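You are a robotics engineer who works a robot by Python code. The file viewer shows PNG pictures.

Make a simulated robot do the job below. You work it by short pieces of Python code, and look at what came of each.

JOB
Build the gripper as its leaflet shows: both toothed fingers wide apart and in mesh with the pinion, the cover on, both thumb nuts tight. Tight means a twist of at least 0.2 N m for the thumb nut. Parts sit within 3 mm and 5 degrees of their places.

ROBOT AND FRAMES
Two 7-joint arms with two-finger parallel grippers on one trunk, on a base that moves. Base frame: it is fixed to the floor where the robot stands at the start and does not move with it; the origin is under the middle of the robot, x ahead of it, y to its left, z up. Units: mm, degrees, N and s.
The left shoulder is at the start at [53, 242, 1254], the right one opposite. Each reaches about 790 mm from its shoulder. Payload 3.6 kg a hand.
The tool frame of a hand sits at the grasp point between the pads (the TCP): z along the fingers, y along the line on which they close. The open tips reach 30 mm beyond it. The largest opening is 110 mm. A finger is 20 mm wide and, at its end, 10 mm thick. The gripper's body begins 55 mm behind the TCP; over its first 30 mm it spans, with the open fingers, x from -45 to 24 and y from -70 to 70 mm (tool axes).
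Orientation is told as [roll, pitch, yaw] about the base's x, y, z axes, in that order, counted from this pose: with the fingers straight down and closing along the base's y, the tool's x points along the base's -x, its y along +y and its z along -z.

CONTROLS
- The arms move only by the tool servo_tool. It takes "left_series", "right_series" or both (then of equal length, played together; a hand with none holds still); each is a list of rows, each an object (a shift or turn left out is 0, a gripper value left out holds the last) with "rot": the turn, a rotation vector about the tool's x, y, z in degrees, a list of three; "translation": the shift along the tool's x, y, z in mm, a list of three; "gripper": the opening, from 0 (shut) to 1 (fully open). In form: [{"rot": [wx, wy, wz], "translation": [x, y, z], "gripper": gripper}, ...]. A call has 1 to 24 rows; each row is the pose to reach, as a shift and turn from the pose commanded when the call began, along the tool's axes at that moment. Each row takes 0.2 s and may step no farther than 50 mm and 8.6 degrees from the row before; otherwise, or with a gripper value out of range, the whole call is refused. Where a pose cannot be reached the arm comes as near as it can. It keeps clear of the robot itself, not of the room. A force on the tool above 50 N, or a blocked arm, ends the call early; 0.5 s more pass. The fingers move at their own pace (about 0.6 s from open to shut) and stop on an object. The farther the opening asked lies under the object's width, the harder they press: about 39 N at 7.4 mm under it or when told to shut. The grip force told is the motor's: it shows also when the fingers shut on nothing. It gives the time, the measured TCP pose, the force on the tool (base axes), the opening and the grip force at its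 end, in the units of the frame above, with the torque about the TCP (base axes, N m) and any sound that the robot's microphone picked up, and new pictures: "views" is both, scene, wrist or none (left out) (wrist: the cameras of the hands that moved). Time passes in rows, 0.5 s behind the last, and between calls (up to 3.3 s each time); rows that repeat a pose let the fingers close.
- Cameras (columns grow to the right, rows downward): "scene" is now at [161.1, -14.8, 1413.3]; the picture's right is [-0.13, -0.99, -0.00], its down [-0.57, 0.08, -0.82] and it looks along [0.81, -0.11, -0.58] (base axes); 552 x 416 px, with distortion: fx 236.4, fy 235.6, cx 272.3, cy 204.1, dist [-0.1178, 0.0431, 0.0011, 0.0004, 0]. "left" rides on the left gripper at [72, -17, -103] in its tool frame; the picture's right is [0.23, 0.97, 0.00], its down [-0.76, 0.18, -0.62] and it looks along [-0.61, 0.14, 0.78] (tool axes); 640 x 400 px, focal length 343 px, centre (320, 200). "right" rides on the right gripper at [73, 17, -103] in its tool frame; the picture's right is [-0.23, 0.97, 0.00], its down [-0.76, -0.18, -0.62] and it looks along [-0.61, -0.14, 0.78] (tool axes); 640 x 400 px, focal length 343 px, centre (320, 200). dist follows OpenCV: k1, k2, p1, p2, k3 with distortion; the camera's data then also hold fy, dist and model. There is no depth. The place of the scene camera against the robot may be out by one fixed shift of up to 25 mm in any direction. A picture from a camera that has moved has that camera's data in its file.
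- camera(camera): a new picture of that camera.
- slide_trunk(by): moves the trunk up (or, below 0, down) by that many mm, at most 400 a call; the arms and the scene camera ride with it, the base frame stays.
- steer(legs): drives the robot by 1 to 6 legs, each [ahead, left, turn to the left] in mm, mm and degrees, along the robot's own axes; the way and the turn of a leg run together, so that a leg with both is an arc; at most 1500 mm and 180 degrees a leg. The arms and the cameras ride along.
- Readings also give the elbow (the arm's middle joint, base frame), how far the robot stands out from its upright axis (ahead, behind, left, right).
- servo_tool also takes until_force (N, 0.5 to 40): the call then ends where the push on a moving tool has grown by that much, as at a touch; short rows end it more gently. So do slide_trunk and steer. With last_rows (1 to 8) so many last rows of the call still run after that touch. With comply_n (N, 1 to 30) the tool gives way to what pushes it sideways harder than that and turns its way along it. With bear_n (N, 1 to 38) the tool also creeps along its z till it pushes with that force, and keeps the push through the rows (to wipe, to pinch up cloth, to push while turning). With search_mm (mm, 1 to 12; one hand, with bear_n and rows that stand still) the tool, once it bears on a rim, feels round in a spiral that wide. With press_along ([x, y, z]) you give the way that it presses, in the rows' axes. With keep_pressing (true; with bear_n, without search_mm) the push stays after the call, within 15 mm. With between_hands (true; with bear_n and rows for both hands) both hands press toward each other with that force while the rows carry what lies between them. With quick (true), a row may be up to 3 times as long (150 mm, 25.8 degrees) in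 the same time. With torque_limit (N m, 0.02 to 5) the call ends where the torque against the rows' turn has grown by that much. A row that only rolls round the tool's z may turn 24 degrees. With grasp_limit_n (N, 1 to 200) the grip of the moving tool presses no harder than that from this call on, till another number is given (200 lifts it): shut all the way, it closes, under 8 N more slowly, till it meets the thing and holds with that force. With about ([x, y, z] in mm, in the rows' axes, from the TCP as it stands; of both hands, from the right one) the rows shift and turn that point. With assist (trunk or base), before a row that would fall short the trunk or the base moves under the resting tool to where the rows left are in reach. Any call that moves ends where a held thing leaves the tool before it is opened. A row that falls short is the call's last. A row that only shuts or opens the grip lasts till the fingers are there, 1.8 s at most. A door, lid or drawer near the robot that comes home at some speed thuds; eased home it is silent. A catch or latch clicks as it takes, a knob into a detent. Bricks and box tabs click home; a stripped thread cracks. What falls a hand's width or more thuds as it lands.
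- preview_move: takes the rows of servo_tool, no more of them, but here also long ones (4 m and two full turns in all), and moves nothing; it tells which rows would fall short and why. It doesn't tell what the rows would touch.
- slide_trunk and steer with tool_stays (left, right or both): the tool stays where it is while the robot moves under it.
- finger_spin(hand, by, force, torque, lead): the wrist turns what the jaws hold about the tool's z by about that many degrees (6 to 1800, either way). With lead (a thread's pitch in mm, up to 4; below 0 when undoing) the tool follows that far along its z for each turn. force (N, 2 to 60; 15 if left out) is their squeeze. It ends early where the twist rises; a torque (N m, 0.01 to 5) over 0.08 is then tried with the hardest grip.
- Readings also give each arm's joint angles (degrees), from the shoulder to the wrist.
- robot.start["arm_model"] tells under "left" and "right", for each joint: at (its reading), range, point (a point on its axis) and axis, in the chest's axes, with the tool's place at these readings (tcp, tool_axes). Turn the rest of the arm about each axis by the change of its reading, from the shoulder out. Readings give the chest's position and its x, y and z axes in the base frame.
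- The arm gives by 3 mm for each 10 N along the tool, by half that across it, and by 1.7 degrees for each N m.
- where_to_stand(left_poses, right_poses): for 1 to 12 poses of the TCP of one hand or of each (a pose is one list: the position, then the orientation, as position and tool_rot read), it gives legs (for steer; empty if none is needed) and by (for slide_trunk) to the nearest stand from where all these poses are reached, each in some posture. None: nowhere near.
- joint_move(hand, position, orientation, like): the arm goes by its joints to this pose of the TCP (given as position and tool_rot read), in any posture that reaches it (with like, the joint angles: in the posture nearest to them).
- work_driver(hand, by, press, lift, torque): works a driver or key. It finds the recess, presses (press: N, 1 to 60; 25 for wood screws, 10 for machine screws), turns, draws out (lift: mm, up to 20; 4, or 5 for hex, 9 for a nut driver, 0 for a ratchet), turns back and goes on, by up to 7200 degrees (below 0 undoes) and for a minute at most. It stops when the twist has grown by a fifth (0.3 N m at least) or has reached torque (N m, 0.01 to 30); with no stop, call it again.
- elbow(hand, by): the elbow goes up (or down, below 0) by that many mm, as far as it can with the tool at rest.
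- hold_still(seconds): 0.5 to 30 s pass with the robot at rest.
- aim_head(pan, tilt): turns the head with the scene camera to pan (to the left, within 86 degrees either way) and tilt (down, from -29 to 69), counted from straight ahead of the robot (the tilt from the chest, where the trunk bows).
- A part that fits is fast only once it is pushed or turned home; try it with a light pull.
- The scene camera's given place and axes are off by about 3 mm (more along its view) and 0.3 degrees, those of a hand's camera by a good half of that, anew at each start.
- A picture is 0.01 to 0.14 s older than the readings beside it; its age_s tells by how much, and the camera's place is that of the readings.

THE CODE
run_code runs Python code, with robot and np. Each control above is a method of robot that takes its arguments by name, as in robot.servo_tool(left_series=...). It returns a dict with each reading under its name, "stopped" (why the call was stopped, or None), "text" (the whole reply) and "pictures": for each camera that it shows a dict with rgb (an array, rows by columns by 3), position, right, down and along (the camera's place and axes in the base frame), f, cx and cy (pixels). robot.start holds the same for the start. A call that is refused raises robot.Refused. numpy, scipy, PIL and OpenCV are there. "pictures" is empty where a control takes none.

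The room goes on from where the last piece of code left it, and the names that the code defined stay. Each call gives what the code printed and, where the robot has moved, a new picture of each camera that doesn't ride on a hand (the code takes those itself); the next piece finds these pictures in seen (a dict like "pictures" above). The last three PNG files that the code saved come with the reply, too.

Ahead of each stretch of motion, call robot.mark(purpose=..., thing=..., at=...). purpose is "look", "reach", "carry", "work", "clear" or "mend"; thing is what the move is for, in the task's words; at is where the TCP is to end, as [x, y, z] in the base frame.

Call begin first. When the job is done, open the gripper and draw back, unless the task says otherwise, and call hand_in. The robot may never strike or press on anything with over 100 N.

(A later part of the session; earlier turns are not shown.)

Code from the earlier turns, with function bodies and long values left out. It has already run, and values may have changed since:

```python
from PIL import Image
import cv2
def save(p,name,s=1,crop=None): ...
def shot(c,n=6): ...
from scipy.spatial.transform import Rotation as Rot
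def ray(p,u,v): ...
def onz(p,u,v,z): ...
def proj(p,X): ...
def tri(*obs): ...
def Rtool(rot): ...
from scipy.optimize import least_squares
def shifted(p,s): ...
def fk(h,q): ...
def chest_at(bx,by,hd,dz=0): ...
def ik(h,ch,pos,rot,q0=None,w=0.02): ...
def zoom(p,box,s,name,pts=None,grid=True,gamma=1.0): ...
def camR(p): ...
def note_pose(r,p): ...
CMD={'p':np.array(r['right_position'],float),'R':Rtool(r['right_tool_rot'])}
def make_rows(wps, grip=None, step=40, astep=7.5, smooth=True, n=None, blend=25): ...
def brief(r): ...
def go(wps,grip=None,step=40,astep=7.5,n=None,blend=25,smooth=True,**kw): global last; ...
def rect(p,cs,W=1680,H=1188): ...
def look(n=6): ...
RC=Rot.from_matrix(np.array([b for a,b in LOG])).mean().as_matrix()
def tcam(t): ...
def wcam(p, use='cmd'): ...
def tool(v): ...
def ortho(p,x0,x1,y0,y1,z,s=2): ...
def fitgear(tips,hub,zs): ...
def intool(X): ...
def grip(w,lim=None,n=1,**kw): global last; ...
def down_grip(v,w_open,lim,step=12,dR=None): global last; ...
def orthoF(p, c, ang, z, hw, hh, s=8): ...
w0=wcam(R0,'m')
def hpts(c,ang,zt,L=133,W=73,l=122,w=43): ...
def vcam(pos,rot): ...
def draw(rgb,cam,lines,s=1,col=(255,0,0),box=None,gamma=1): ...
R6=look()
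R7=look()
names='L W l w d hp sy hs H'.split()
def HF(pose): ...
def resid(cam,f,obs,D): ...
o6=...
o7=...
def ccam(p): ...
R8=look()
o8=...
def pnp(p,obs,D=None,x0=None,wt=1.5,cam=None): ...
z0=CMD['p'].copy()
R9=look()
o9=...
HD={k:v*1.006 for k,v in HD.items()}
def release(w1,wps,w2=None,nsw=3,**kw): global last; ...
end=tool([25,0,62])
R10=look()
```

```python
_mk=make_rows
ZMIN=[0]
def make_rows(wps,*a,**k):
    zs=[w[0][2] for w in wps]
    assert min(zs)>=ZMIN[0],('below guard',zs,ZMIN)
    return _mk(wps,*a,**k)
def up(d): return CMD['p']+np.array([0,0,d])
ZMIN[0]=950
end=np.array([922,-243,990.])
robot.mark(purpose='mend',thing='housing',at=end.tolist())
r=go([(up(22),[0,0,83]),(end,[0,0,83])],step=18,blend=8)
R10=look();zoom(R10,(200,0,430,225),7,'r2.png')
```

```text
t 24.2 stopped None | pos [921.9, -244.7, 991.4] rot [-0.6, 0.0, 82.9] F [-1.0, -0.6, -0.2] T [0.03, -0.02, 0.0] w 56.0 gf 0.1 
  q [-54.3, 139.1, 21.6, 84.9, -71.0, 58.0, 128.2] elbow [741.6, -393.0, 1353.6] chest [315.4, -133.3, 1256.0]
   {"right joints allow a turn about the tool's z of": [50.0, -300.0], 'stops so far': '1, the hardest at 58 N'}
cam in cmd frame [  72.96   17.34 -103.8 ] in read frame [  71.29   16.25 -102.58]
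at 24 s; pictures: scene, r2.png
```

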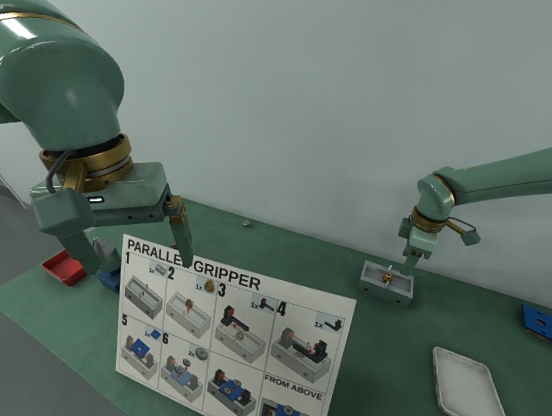

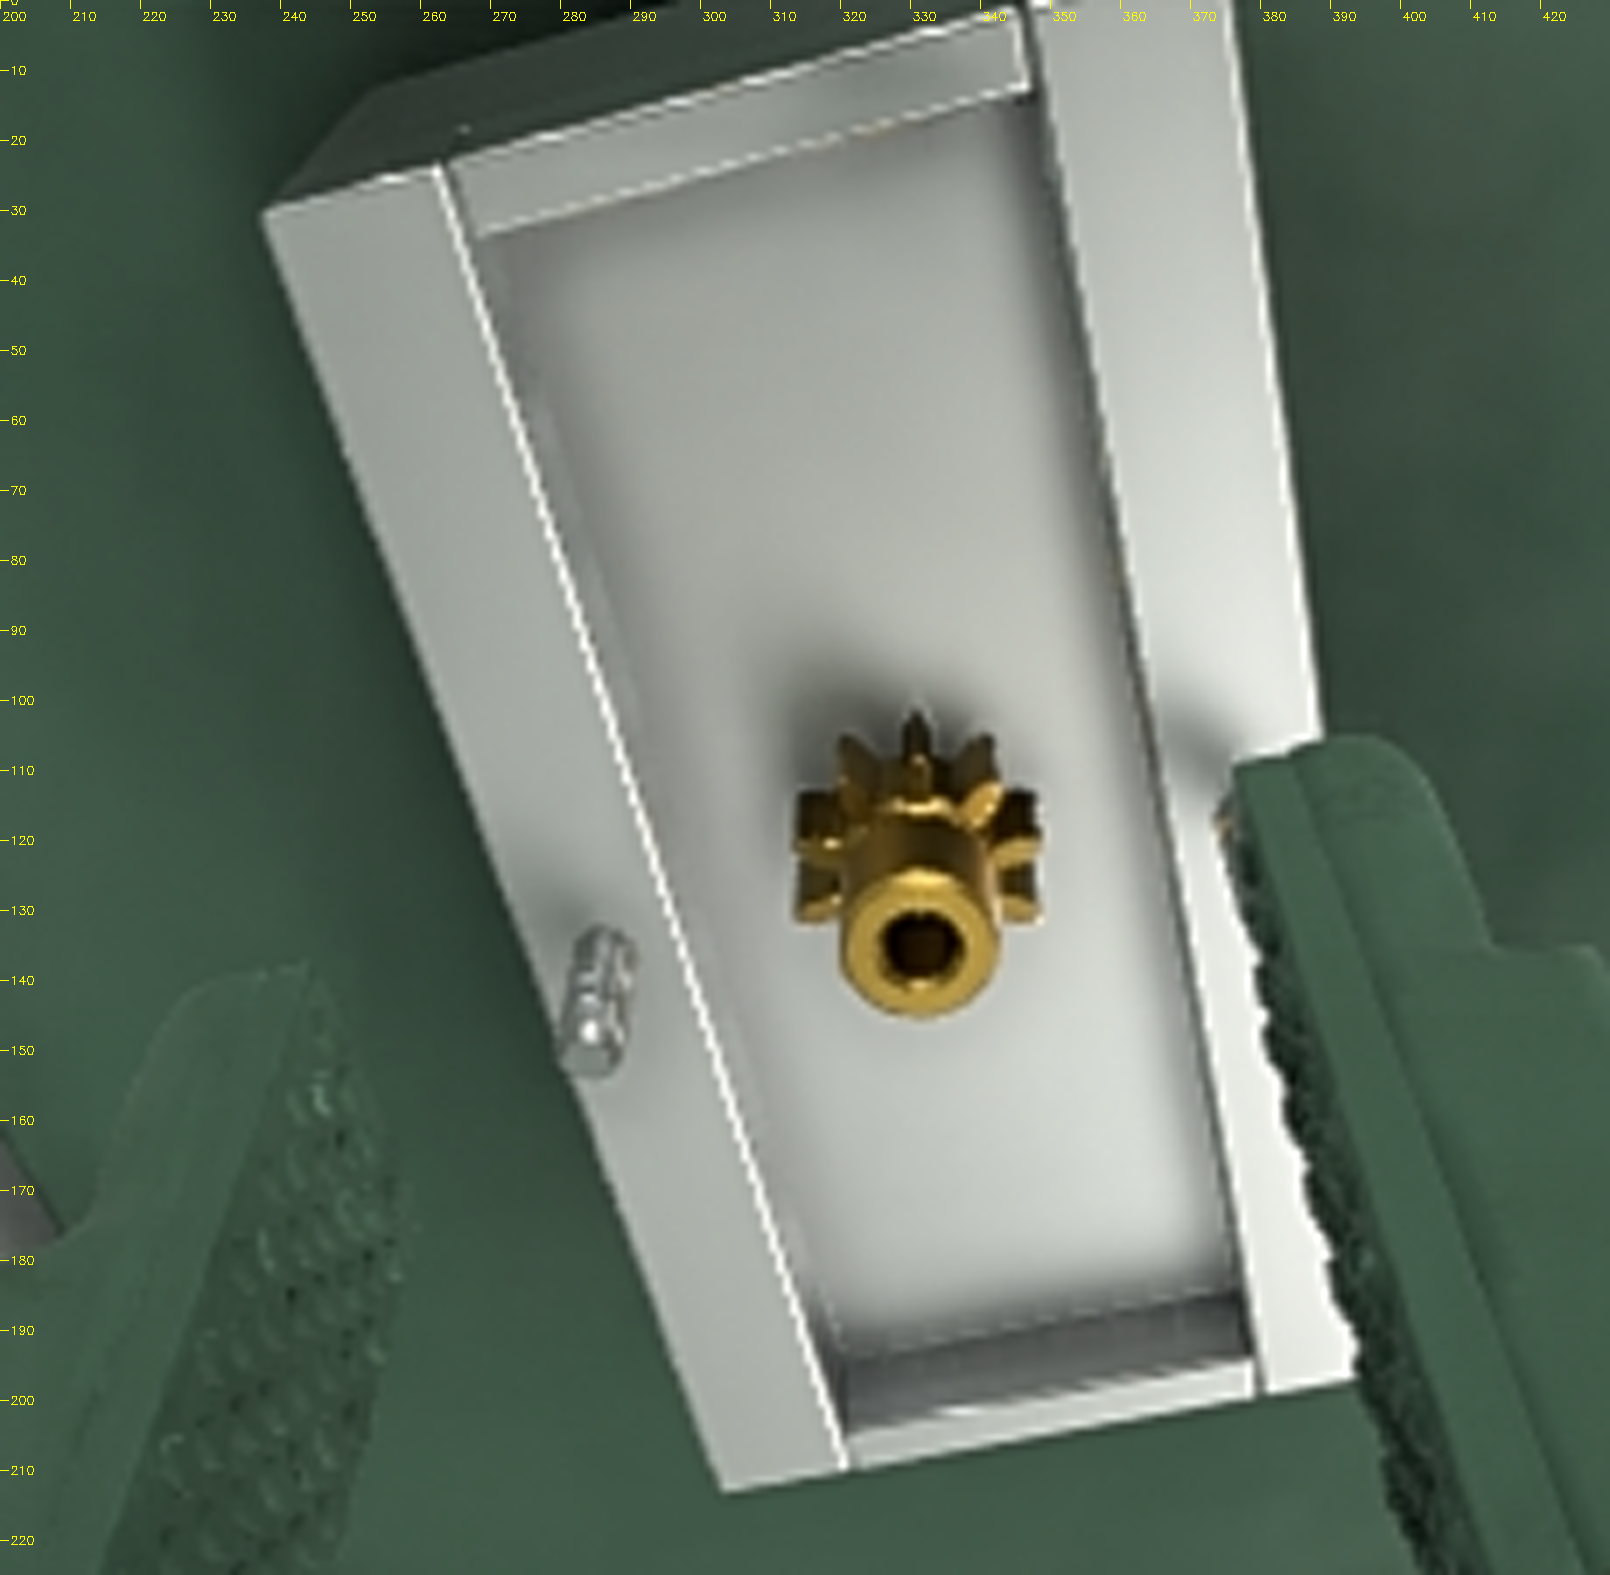

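```python
def sync(p,rot=True,pos=True):
    Rt=camR(p)@RC.T
    U,_,Vt=np.linalg.svd(Rt);Rt=U@Vt
    if rot: CMD['R']=Rot.from_matrix([Rt,Rtool(p['read_rot'])]).mean().as_matrix()
    if pos: CMD['p']=(p['position']-Rt@np.array([73,17,-103.])+p['read_p'])/2
    p['cmd_p']=CMD['p'].copy();p['cmd_R']=CMD['R'].copy()
    print('sync',CMD['p'],eul(CMD['R']),'cam-derived',eul(Rt))
def eul(R): return Rot.from_matrix(R@np.diag([-1.,1,-1])).as_euler('xyz',degrees=True)
sync(R10)
o10=[('p','-L/2,-W/2,0',(237.1,30.2)),('p','L/2,-W/2,0',(303,213.3)),('p','-l/2,-w/2,0',(267.2,34.2)),('p','-l/2,w/2,0',(348,12.7)),('a','0,W/2,0',(376.3,0)),('a','0,W/2,0',(388.9,105)),('b','L/2,0,0',(393.7,196.8)),('b','-L/2,0,0',(345.5,0.7)),('p','l/2,-w/2,0',(320.3,204.7)),('p','l/2,w/2,0',(379.2,193.1)),('p','l/2,w/2,-d',(377.5,184.2)),('p','l/2,-w/2,-d',(320.3,195)),('p','0,-sy,hs',(283.8,151)),('p','0,0,23-d',(331.4,135.6))]
HP=pnp(R10,o10)
views=[(R6,o6),(R7,o7),(R8,o8),(R9,o9),(R10,o10)]
def res(x):
    D=dict(zip(names,x[:9]));r=[(D['W']-73.8)*20]
    for i,(p,ob) in enumerate(views):
        y=x[9+6*i:15+6*i];r+=resid(ccam(p),HF(y),ob,D)+[y[4]*2,y[5]*2]
    return r
o=least_squares(res,np.r_[[HD[k] for k in names],np.tile(HP,5)])
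HD=dict(zip(names,o.x[:9]));print({k:round(float(v),2) for k,v in HD.items()},np.sqrt(np.mean(o.fun**2)));print(o.x[9:].reshape(-1,6))
def simpath(stand,wps,q0,n=8):
    ch=chest_at(*stand);q=np.array(q0,float)
    p,R,_=fk('right',q);p=ch[0]+ch[1]@p;yaw=eul(ch[1]@R)[2];print('stand',stand,'start',p,yaw)
    for P_,Y in wps:
        for t in np.linspace(0,1,n+1)[1:]:
            q,e,m,el=ik('right',ch,p+(np.array(P_)-p)*t,[0,0,yaw+(Y-yaw)*t],q,w=0.1)
        p=np.array(P_,float);yaw=Y;print('  ',P_,Y,np.round(q),'err %.1f marg %.0f'%(e,m),np.round(el))
    return q
for stand in [(284,-40,30,0),(280,-60,42,0),(275,-20,38,0)]:
    simpath(stand,[([760,-430,1000],45),([518,-552,985],0),([518,-552,908],0),([518,-552,985],0),([760,-430,1000],45),([930,-172,1000],83),([930,-172,942],83)],last['right_joint angles'])
```

```text
sync [ 922.4  -243.92  991.18] [-0.6   0.01 82.88] cam-derived [-0.6   0.02 82.86]
pose [ 922.35 -217.9   896.09   83.45    0.04    0.15] rms 0.42 [ 0.  -0.1  0.3  0.2 -0.6  0.4  0.4  0.1 -0.4 -0.1 -0.7  0.1 -0.3 -0.2
  0.   0.8 -0.3 -0.3 -0.2 -0.6  0.4  0.2  0.4 -1.1  0.1  0.2]
{'L': 132.54, 'W': 73.8, 'l': 121.17, 'w': 44.66, 'd': 11.72, 'hp': 4.5, 'sy': 29.59, 'hs': 19.21, 'H': 47.92} 0.4160713700047688
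[[ 925.95 -216.67  894.84   83.25   -0.19   -0.19]
 [ 925.63 -216.69  895.24   82.86   -0.04    0.22]
 [ 925.08 -216.96  894.3    82.88   -0.03    0.11]
 [ 923.58 -218.48  896.67   82.95    0.13   -0.01]
 [ 922.29 -218.11  896.23   83.48    0.03    0.04]]
stand (284, -40, 30, 0) start [ 919.15 -130.28  990.86] 83.37538965921402
   [760, -430, 1000] 45 [ 11. 126. -59. 113. -72.  41. 141.] err 0.0 marg 21 [ 582. -456. 1416.]
   [518, -552, 985] 0 [  30.  139. -116.  121.  -30.   16.  122.] err 0.0 marg 8 [ 473. -468. 1448.]
   [518, -552, 908] 0 [  35.  125. -124.  115.  -11.    5.  110.] err 0.0 marg 22 [ 505. -503. 1383.]
   [518, -552, 985] 0 [  23.  137. -115.  121.   -1.   15.   96.] err 0.0 marg 10 [ 501. -462. 1450.]
   [760, -430, 1000] 45 [-15. 138. -54. 113. -20.  24. 107.] err 0.0 marg 9 [ 642. -375. 1449.]
   [930, -172, 1000] 83 [-51. 135.  18.  83. -69.  60. 121.] err 0.0 marg 12 [ 734. -305. 1357.]
   [930, -172, 942] 83 [-61. 135.  21.  80. -70.  54. 123.] err 0.0 marg 5 [ 747. -296. 1319.]
stand (280, -60, 42, 0) start [920.04 -16.26 990.86] 95.37538965921408
   [760, -430, 1000] 45 [ 23. 133. -83. 117. -63.  33. 134.] err 0.0 marg 14 [ 607. -427. 1436.]
   [518, -552, 985] 0 [  38.  145. -136.  118.  -10.   17.   97.] err 0.0 marg 2 [ 501. -452. 1446.]
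   [518, -552, 908] 0 [  50.  133. -146.  112.   16.    8.   78.] err 0.0 marg 1 [ 521. -489. 1380.]
   [518, -552, 985] 0 [  28.  136. -138.  118.   35.   22.   54.] err 0.0 marg 9 [ 559. -444. 1440.]
   [760, -430, 1000] 45 [-17. 138. -75. 117.  29.  25.  59.] err 0.0 marg 9 [ 700. -315. 1449.]
   [930, -172, 1000] 83 [-35. 135. -12.  93. -50.  45. 117.] err 0.0 marg 12 [ 752. -263. 1399.]
   [930, -172, 942] 83 [-46. 123.   4.  90. -71.  48. 129.] err 0.0 marg 20 [ 768. -295. 1338.]
stand (275, -20, 38, 0) start [916.53 -21.01 990.86] 91.37538965921405
   [760, -430, 1000] 45 [ 23. 129. -80. 110. -62.  38. 127.] err 0.0 marg 18 [ 587. -413. 1422.]
   [518, -552, 985] 0 [  38.  141. -131.  112.  -16.   23.  101.] err 0.0 marg 6 [ 487. -432. 1437.]
   [518, -552, 908] 0 [  47.  128. -141.  106.    8.   14.   85.] err 0.0 marg 6 [ 515. -464. 1374.]
   [518, -552, 985] 0 [  26.  134. -131.  112.   23.   25.   67.] err 0.0 marg 13 [ 543. -423. 1433.]
   [760, -430, 1000] 45 [-15. 136. -72. 110.  12.  28.  72.] err 0.0 marg 11 [ 673. -317. 1442.]
   [930, -172, 1000] 83 [-38. 133.  -8.  89. -53.  49. 113.] err 0.0 marg 14 [ 737. -257. 1388.]
   [930, -172, 942] 83 [-50. 124.   7.  85. -69.  50. 122.] err 0.0 marg 16 [ 750. -281. 1331.]
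at 24 s; pictures: none, as the robot has not moved
```

```python
def leg_to(x,y,h,cur=None):
    cx,cy,ch=cur or last['robot x, y, heading'];th=np.radians(h-ch);a=np.radians(ch)+th/2
    k=np.sinc(th/2/np.pi);dx,dy=x-cx,y-cy
    return [float((dx*np.cos(a)+dy*np.sin(a))/k),float((-dx*np.sin(a)+dy*np.cos(a))/k),float(h-ch)]
def drive(legs,**kw):
    global last
    last=robot.steer(legs=legs,**kw);brief(last);print(last['robot x, y, heading'],'left',last['left_position'],last['left_elbow'])
    CMD['p']=np.array(last['right_position'],float);CMD['R']=Rtool(last['right_tool_rot'])
robot.mark(purpose='reach',thing='toothed finger',at=[518,-552,908])
drive([leg_to(282,-55,36)],tool_stays='right')
R11=look(1);sync(R11)
rows,_,_=make_rows([([740,-460,1010],[0,0,45]),([505,-545,985],[0,0,0])],grip=56)
print(len(rows),robot.preview_move(right_series=rows)['text'])
```

```text
t 26.8 stopped None | pos [920.8, -244.9, 991.9] rot [-0.7, 0.1, 82.9] F [-0.5, -0.2, 0.0] T [0.03, 0.03, -0.02] w 56.0 gf 0.1 
  q [-33.9, 118.8, 1.3, 92.8, -80.2, 58.7, 121.8] elbow [724.1, -371.1, 1353.4] chest [311.3, -36.3, 1257.3]
   {'stops so far': '1, the hardest at 58 N'}
[285.6, -53.3, 35.9] left [530.2, 274.0, 1205.3] [292.1, 440.4, 1373.1]
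cam in cmd frame [  72.41   17.17 -101.49] in read frame [  72.41   17.17 -101.49]
sync [ 920.93 -244.61  991.18] [-0.75  0.08 82.84] cam-derived [-0.81  0.07 82.78]
15 every row is in reach
at 27 s; pictures: scene
```

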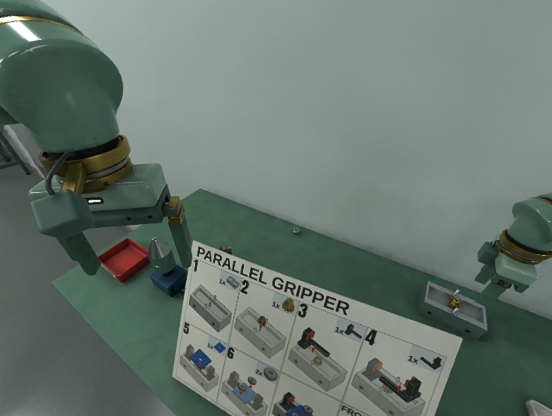

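```python
r=go([([720,-440,1005],[0,0,42]),([490,-540,980],[0,0,0])],grip=60)
R12=look();print(eul(camR(R12)@RC.T));save(R12,'r.png',2);zoom(R12,(210,0,400,215),7,'r2.png',gamma=0.6)
```

```text
t 30.3 stopped None | pos [490.7, -540.9, 980.5] rot [-0.1, -0.2, -0.1] F [0.4, 0.0, 0.0] T [-0.03, 0.01, 0.01] w 59.7 gf 0.0 
  q [40.3, 146.7, -131.9, 124.6, -42.1, 13.2, 126.7] elbow [450.5, -467.9, 1445.5] chest [311.3, -36.0, 1257.2]
   {"right joints allow a turn about the tool's z of": [160.0, -300.0], 'stops so far': '1, the hardest at 58 N'}
cam in cmd frame [  72.2   16.  -102.2] in read frame [  72.57   16.59 -101.98]
[-0.09 -0.21 -0.07]
at 30 s; pictures: scene, r.png, r2.png
```

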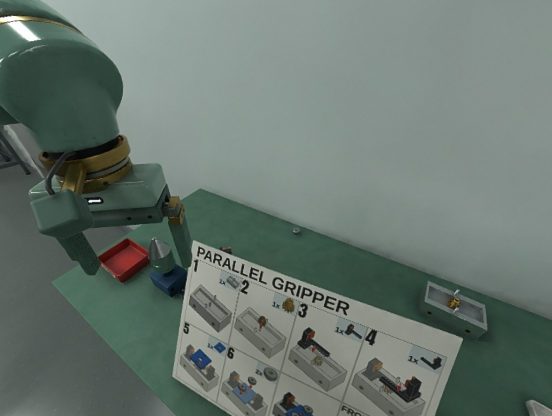

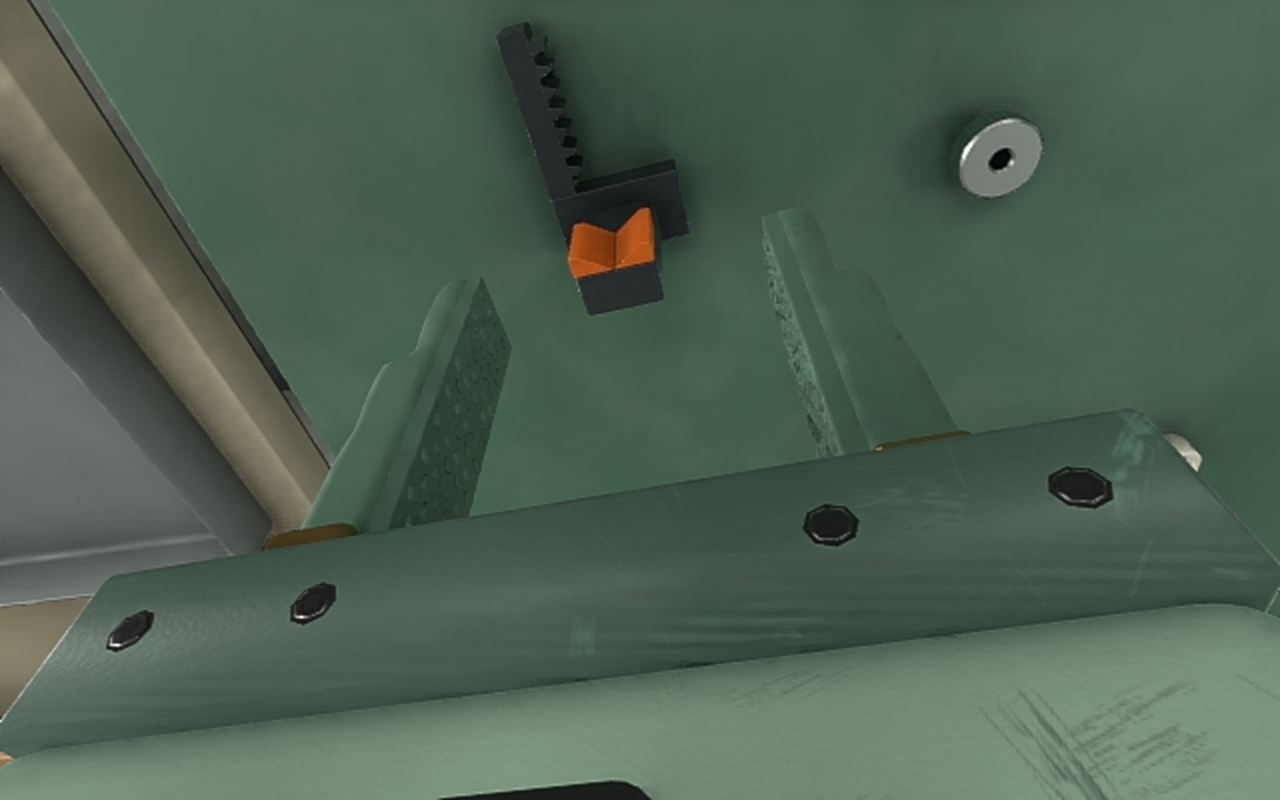

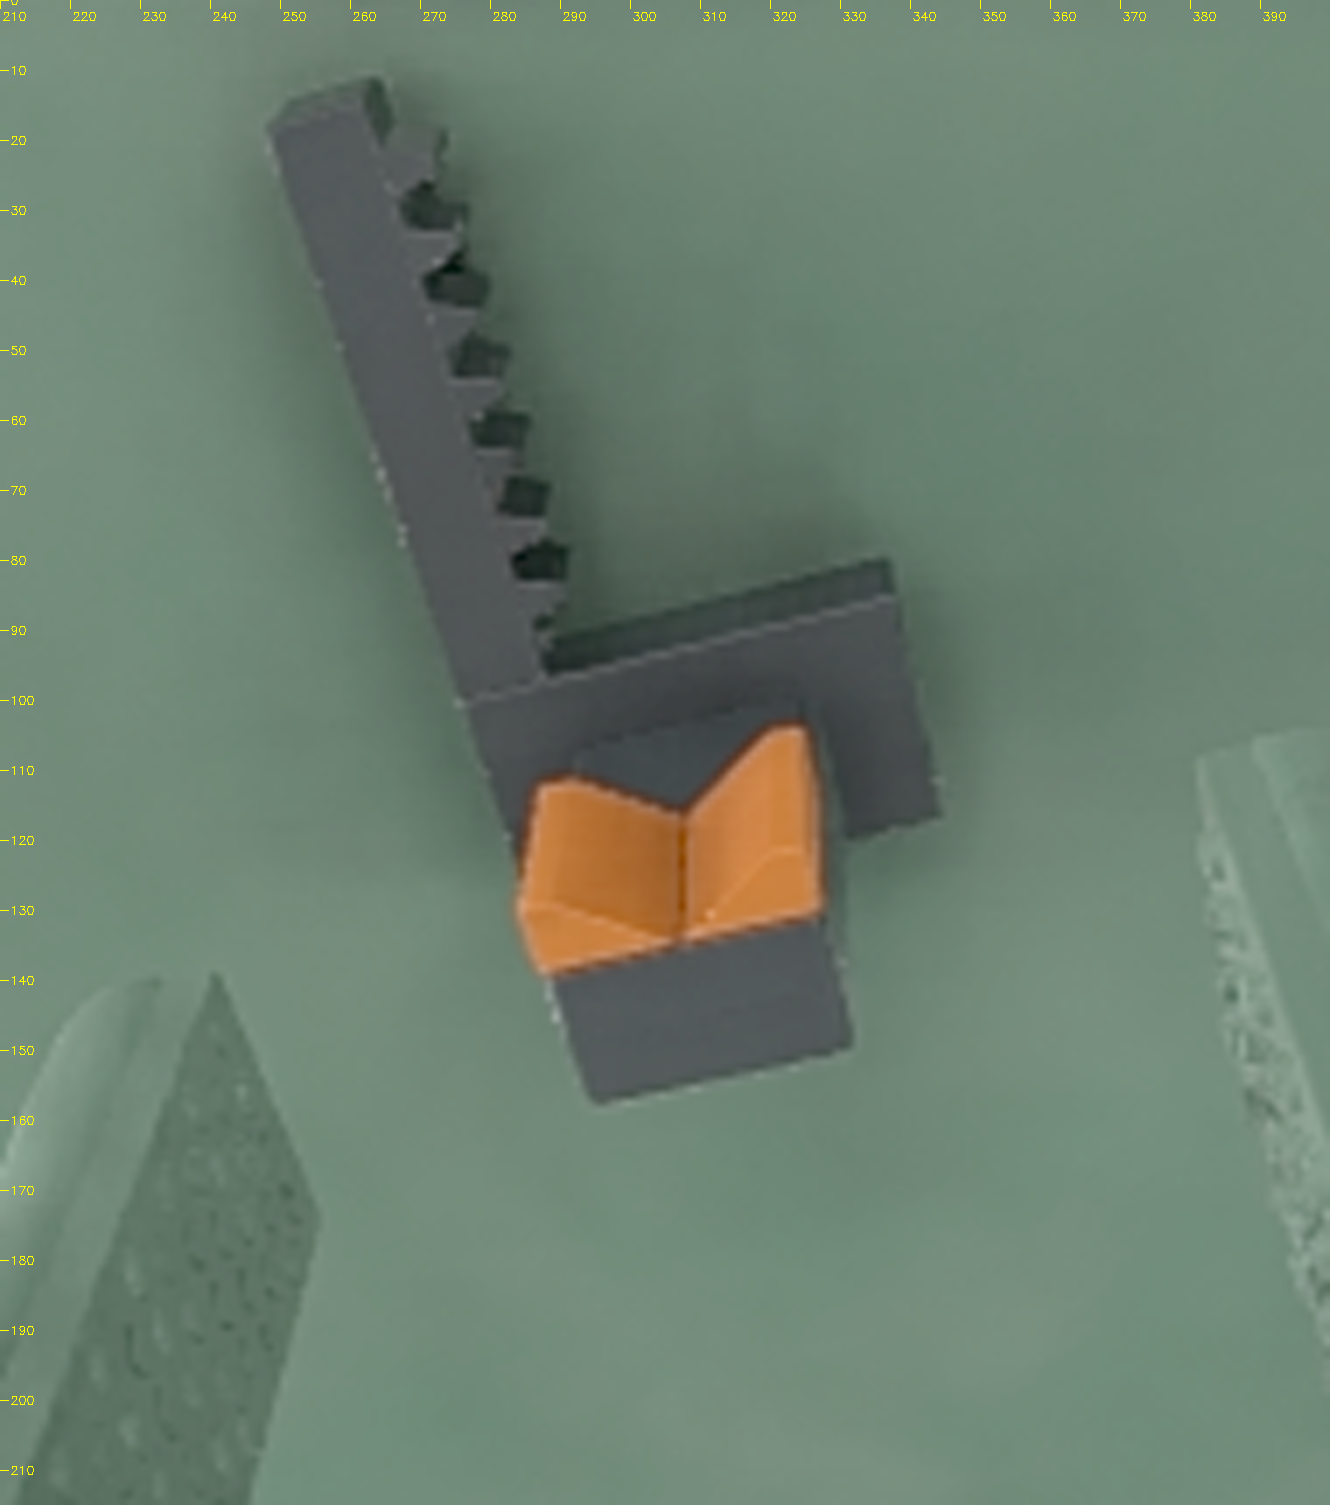

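```python
fn='bw bl bh rl ri u0 u1 uw uh'.split()
o12=[('p','rl,bw/2,bh',(248,18.2)),('p','rl,ri,bh',(261.8,14.2)),('p','rl,ri,0',(264.3,10.7)),('p','bl,bw/2,bh',(275.5,100.5)),('p','bl,-bw/2,bh',(338,85)),('p','bl,-bw/2,0',(337.2,79.3)),('p','0,-bw/2,bh',(344.6,116.6)),('p','u0,uw/2,uh',(294.3,158)),('p','u0,-uw/2,uh',(332,149.7)),('p','u1,uw/2,uh',(288.3,139.2)),('p','u1,-uw/2,uh',(327,130.3)),('p','u1,-uw/2,bh',(325,99.5))]
c12=wcam(R12)
def res(x):
    D=dict(zip(fn,x[4:]));return resid(c12,HF(x[:4]),o12,D)+[(x[2]-848.5)*3]
o=least_squares(res,[527,-552,848,180,43,24,10,75,12.5,2,16,22,55])
FP=o.x[:4].copy();FD=dict(zip(fn,o.x[4:]));print(FP,{k:round(float(v),2) for k,v in FD.items()},np.round(o.fun,1))
im=orthoF(c12,HF(FP)([40,0,0]),FP[3],FP[2]+FD['bh'],45,28,18)
for k in range(8):
    X=int((69.5-6.283*k-40+45)*18);cv2.line(im,(X,250),(X,400),(255,0,0),1)
Image.fromarray(im).save('o.png')
print('nut',tri((c12,500.8,79.3),(w0,441.8,98.7)))
zoom(R12,(465,45,535,110),14,'r2.png',gamma=0.7)
```

```text
[ 523.51 -548.92  848.5   180.74] {'bw': 43.25, 'bl': 22.9, 'bh': 11.11, 'rl': 74.51, 'ri': 12.87, 'u0': 2.15, 'u1': 15.33, 'uw': 23.23, 'uh': 56.4} [-0.2  0.1  0.   0.1 -0.  -0.1  0.1 -0.3 -0.1  0.2  0.   0.   0.1 -0.
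  0.2 -0.2 -0.3  0.2 -0.2 -0.1 -0.3  0.2  0.8 -0.1  0. ]
nut (array([ 509.52, -434.4 ,  886.52]), [1.1, 1.1])
at 30 s; pictures: o.png, r2.png
```

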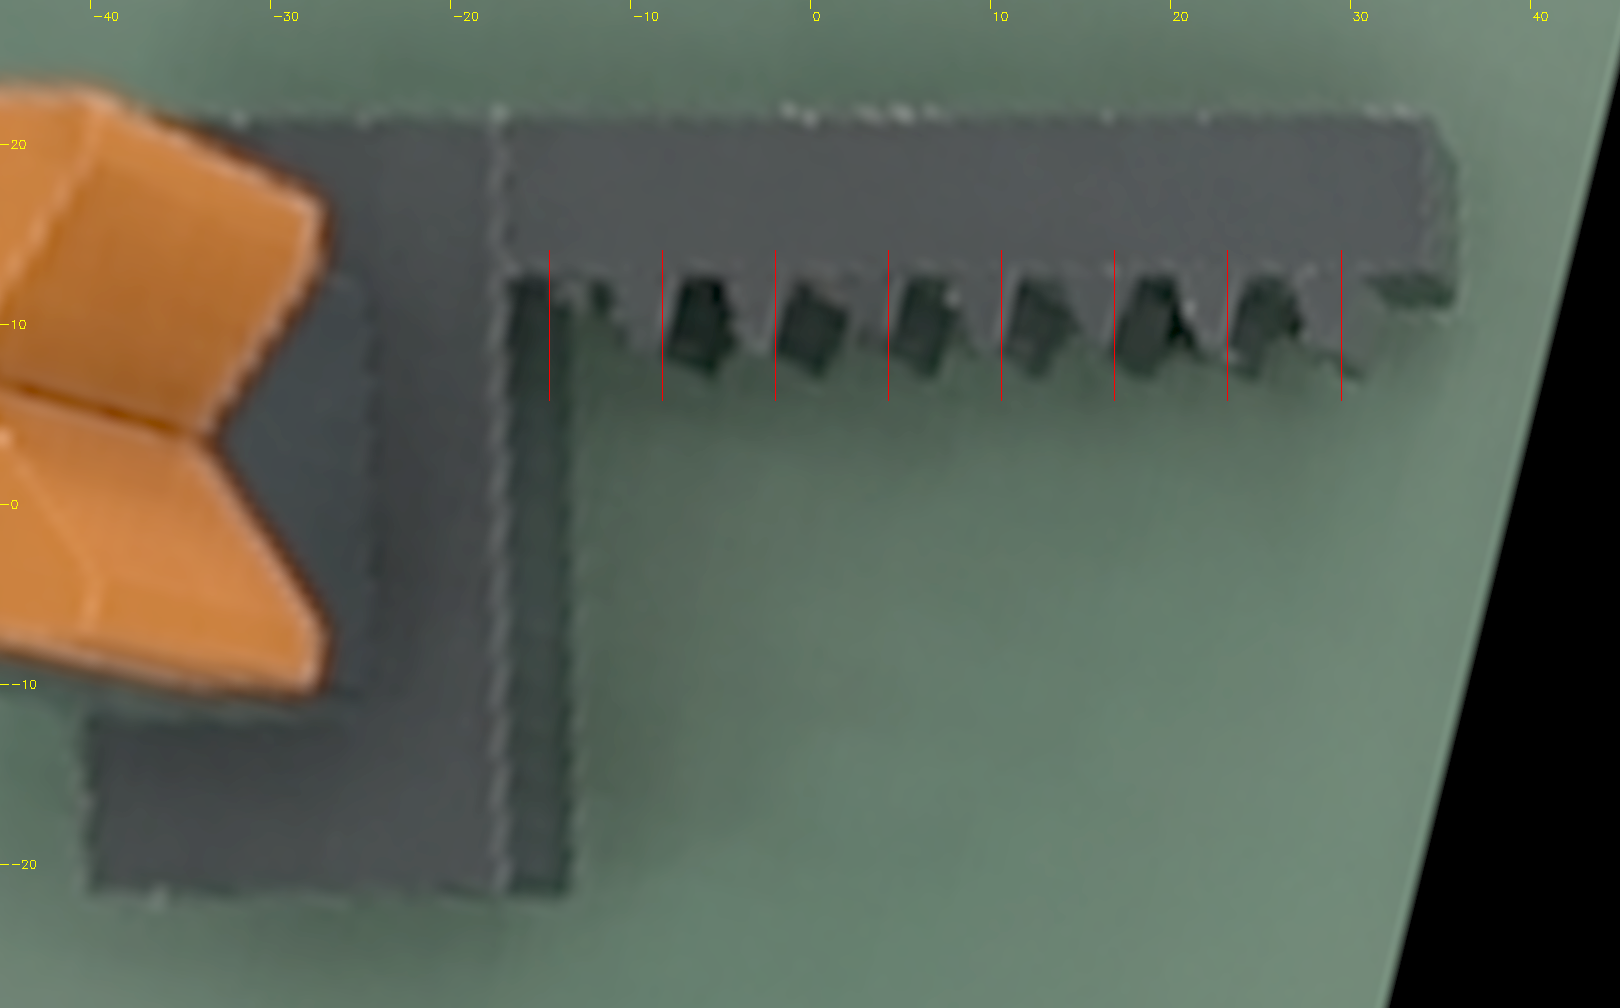

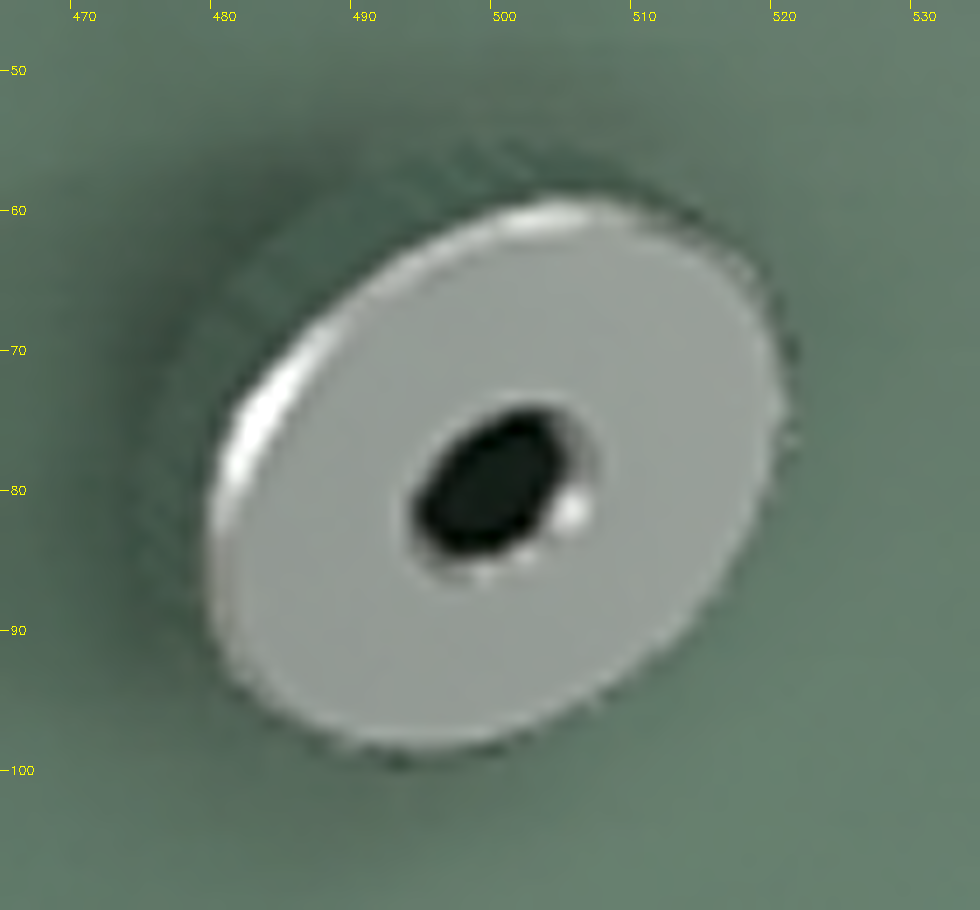

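```python
def pv(wps,**k):
    rows,_,_=make_rows(wps,**k);t=robot.preview_move(right_series=rows)['text'];print(len(rows),t);return t.startswith('every row')
g=HF(FP)([10,0,FD['uh']+5]);ZMIN[0]=905
wps=[(g+[0,0,36],[0,0,FP[3]-180])]
if pv(wps+[(g,[0,0,FP[3]-180])],step=20):
    r=go(wps,grip=48,step=20)
    R13=look();print(eul(camR(R13)@RC.T));zoom(R13,(220,0,400,190),8,'r2.png',gamma=0.6,pts=[proj(wcam(R13),HF(FP)(eval(e,{},FD)))[0] for k,e,uv in o12])
```

```text
6 every row is in reach
t 31.6 stopped None | pos [514.7, -549.1, 946.8] rot [0.0, -0.1, 0.9] F [-0.3, -0.2, 0.2] T [0.01, 0.01, 0.02] w 47.8 gf 0.0 
  q [42.5, 138.3, -132.1, 119.6, -39.6, 10.2, 129.1] elbow [479.9, -488.5, 1420.3] chest [311.3, -36.0, 1257.3]
   {"right joints allow a turn about the tool's z of": [150.0, -330.0], 'stops so far': '1, the hardest at 58 N'}
cam in cmd frame [  71.91   16.18 -102.5 ] in read frame [  72.87   16.45 -101.73]
[ 0.03 -0.08  0.79]
at 32 s; pictures: scene, r2.png
```

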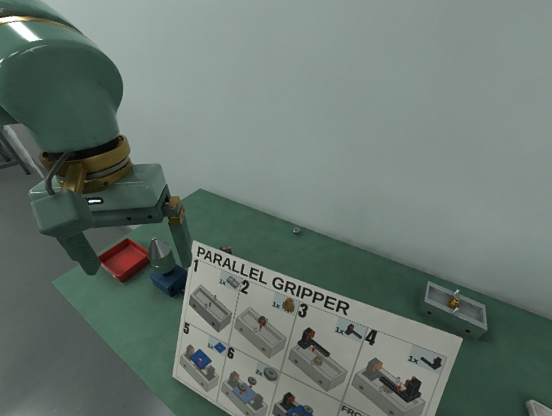

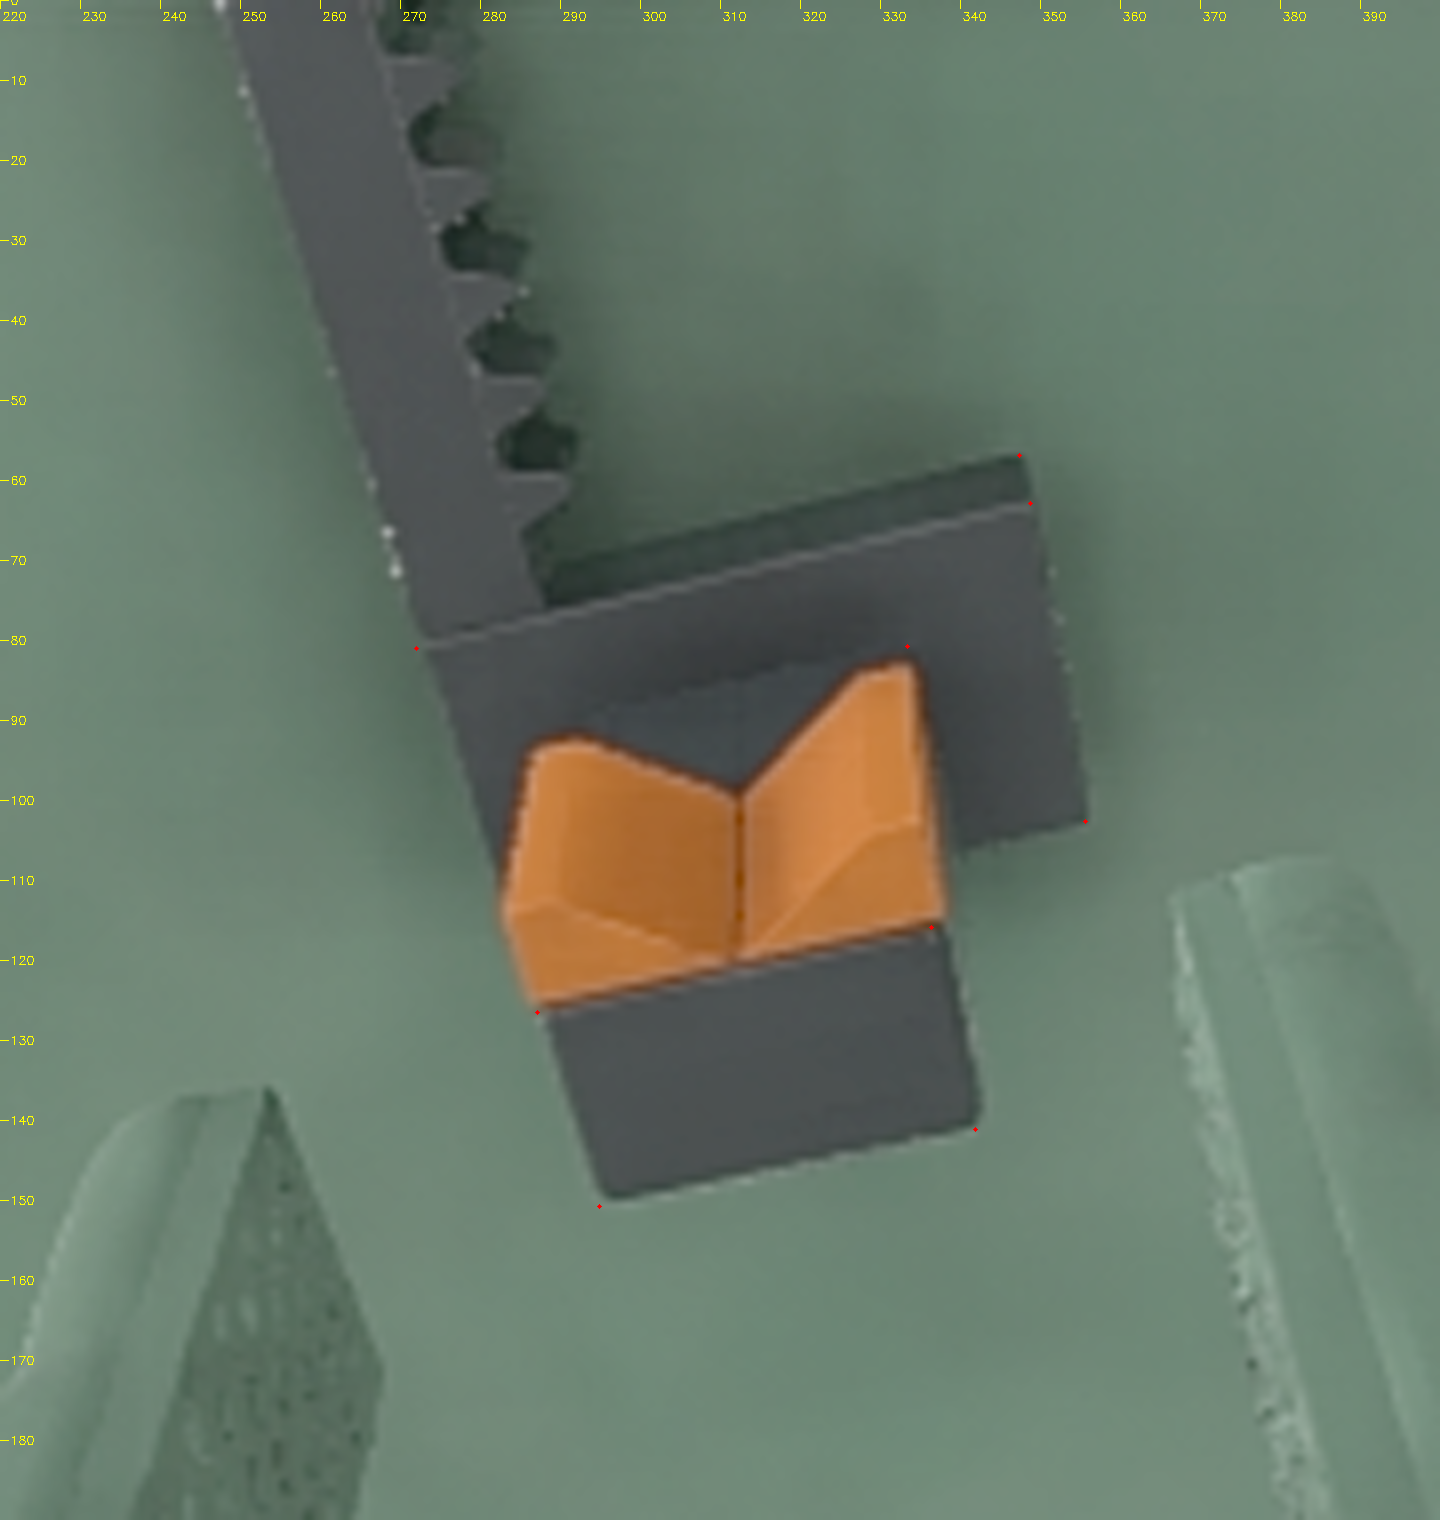

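```python
down_grip([0,0.3,36],38,40,step=16)
R14=look();print(eul(camR(R14)@RC.T));zoom(R14,(210,0,400,215),7,'r2.png',gamma=0.6,pts=[proj(wcam(R14),HF(FP)(eval(e,{},FD)))[0] for k,e,uv in o12])
```

```text
t 33.3 stopped None | pos [514.0, -548.4, 910.5] rot [0.0, -0.1, 0.9] F [-0.5, -0.5, -0.4] T [0.0, 0.01, 0.01] w 23.7 gf 39.4 
  q [47.2, 132.0, -137.3, 116.3, -37.3, 5.1, 130.2] elbow [494.9, -504.5, 1390.0] chest [311.4, -36.1, 1257.2]
   {'left_mean force': [-0.15, 0.23, 0.01], 'right_mean force': [-0.44, -0.22, -0.13], "right joints allow a turn about the tool's z of": [150.0, -330.0], 'stops so far': '1, the hardest at 58 N'}
cam in cmd frame [  71.32   14.87 -102.7 ] in read frame [  71.6    14.73 -102.23]
[ 0.02 -0.19  0.88]
at 33 s; pictures: scene, r2.png
```

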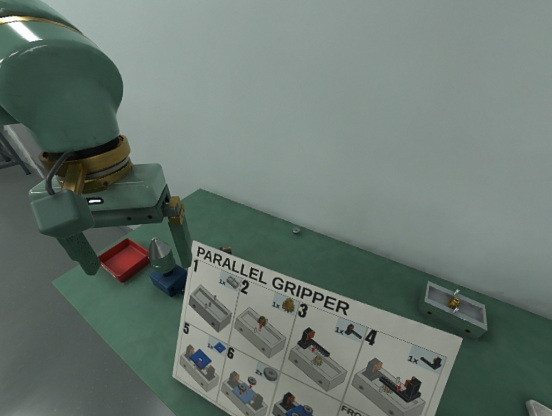

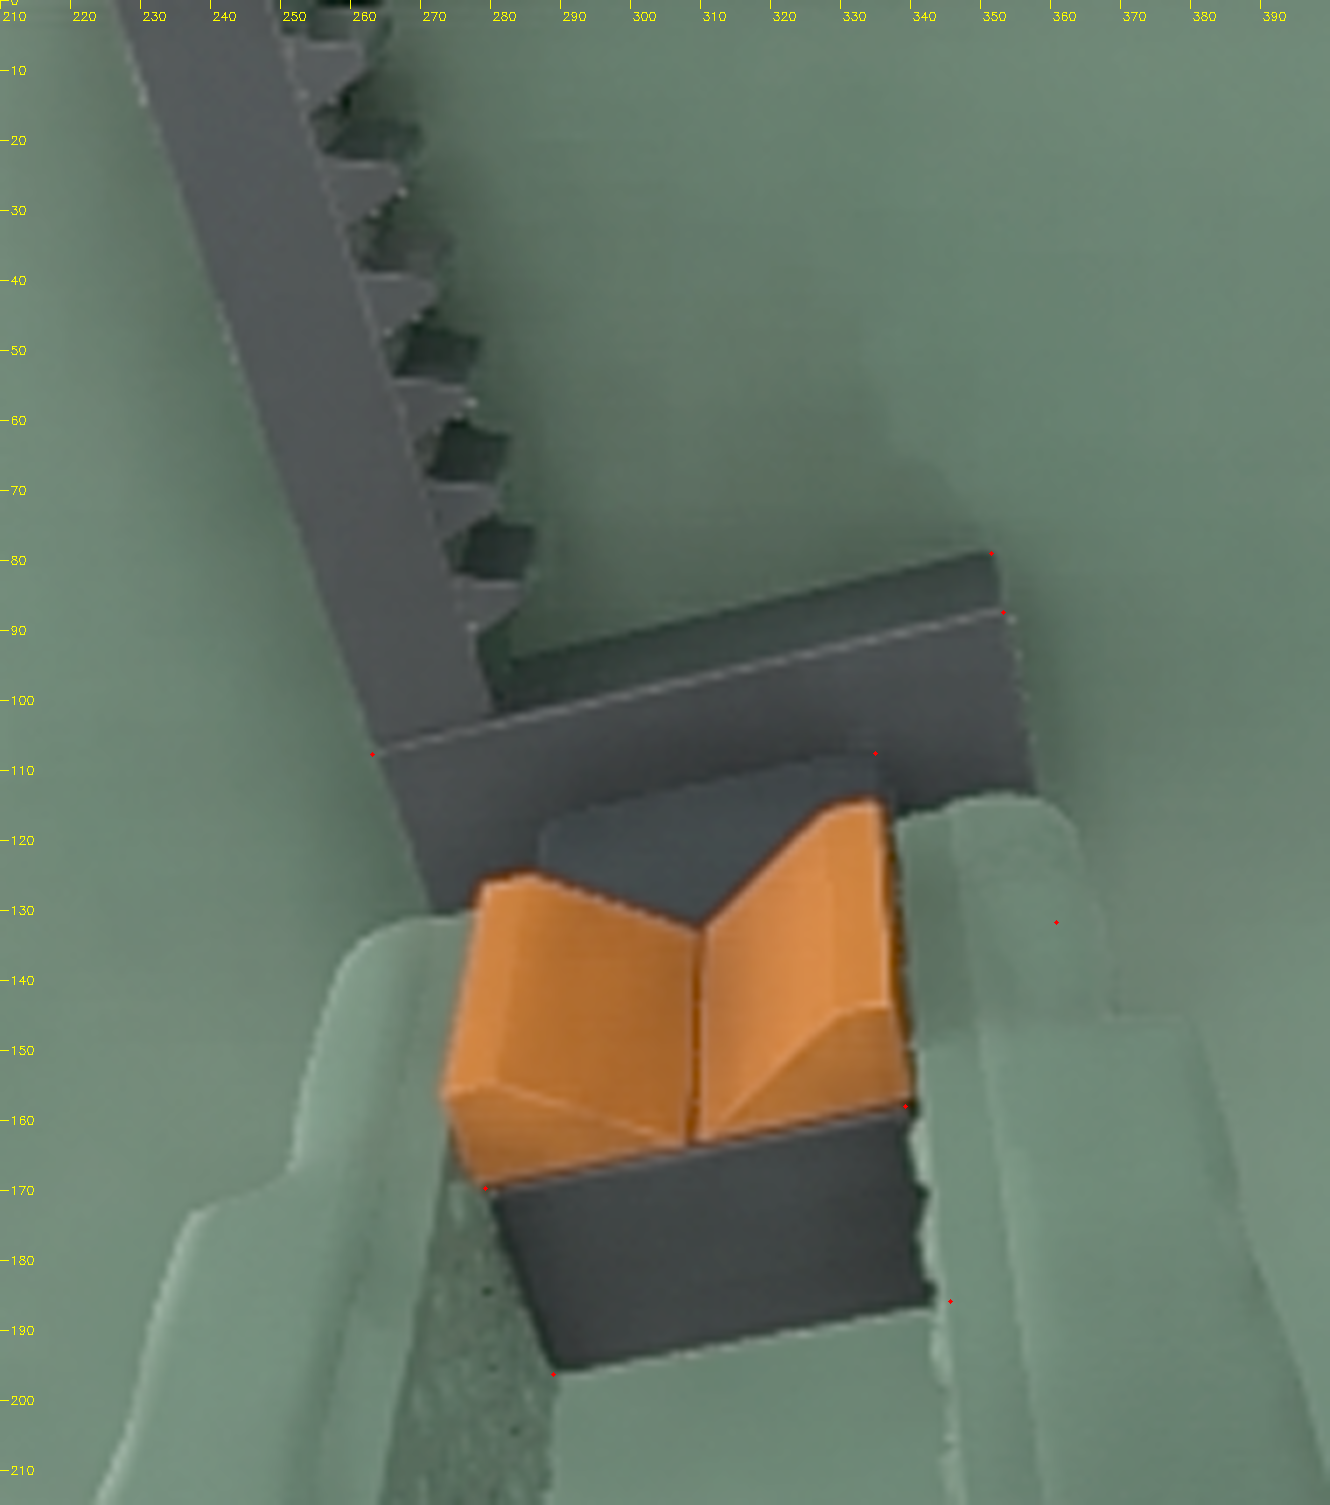

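```python
tA=HF(HP)([45,0,0]);print(tA)
ZMIN[0]=950
wps=[(up(50),CMD['R']),([720,-440,995],[0,0,40]),([tA[0]-15,tA[1]-20,1000],[0,0,81]),([tA[0],tA[1],988],[0,0,83.3])]
robot.mark(purpose='carry',thing='toothed finger',at=[float(tA[0]),float(tA[1]),946])
if pv(wps):
    r=go(wps)
    R15=look();print(eul(camR(R15)@RC.T));zoom(R15,(190,0,420,215),7,'r2.png',gamma=0.7)
```

```text
[ 927.48 -173.19  895.97]
18 every row is in reach
t 37.4 stopped None | pos [928.7, -173.1, 987.8] rot [0.3, 0.0, 83.5] F [-0.1, -0.6, -1.7] T [0.04, -0.04, -0.01] w 23.8 gf 38.8 
  q [-44.6, 135.6, 2.5, 89.1, -58.5, 49.7, 120.9] elbow [750.5, -282.0, 1376.3] chest [311.5, -35.9, 1256.8]
   {"right joints allow a turn about the tool's z of": [60.0, -300.0], 'stops so far': '1, the hardest at 58 N'}
cam in cmd frame [  73.01   14.56 -102.2 ] in read frame [  73.18   16.55 -102.31]
[ 0.24 -0.06 83.36]
at 37 s; pictures: scene, r2.png
```

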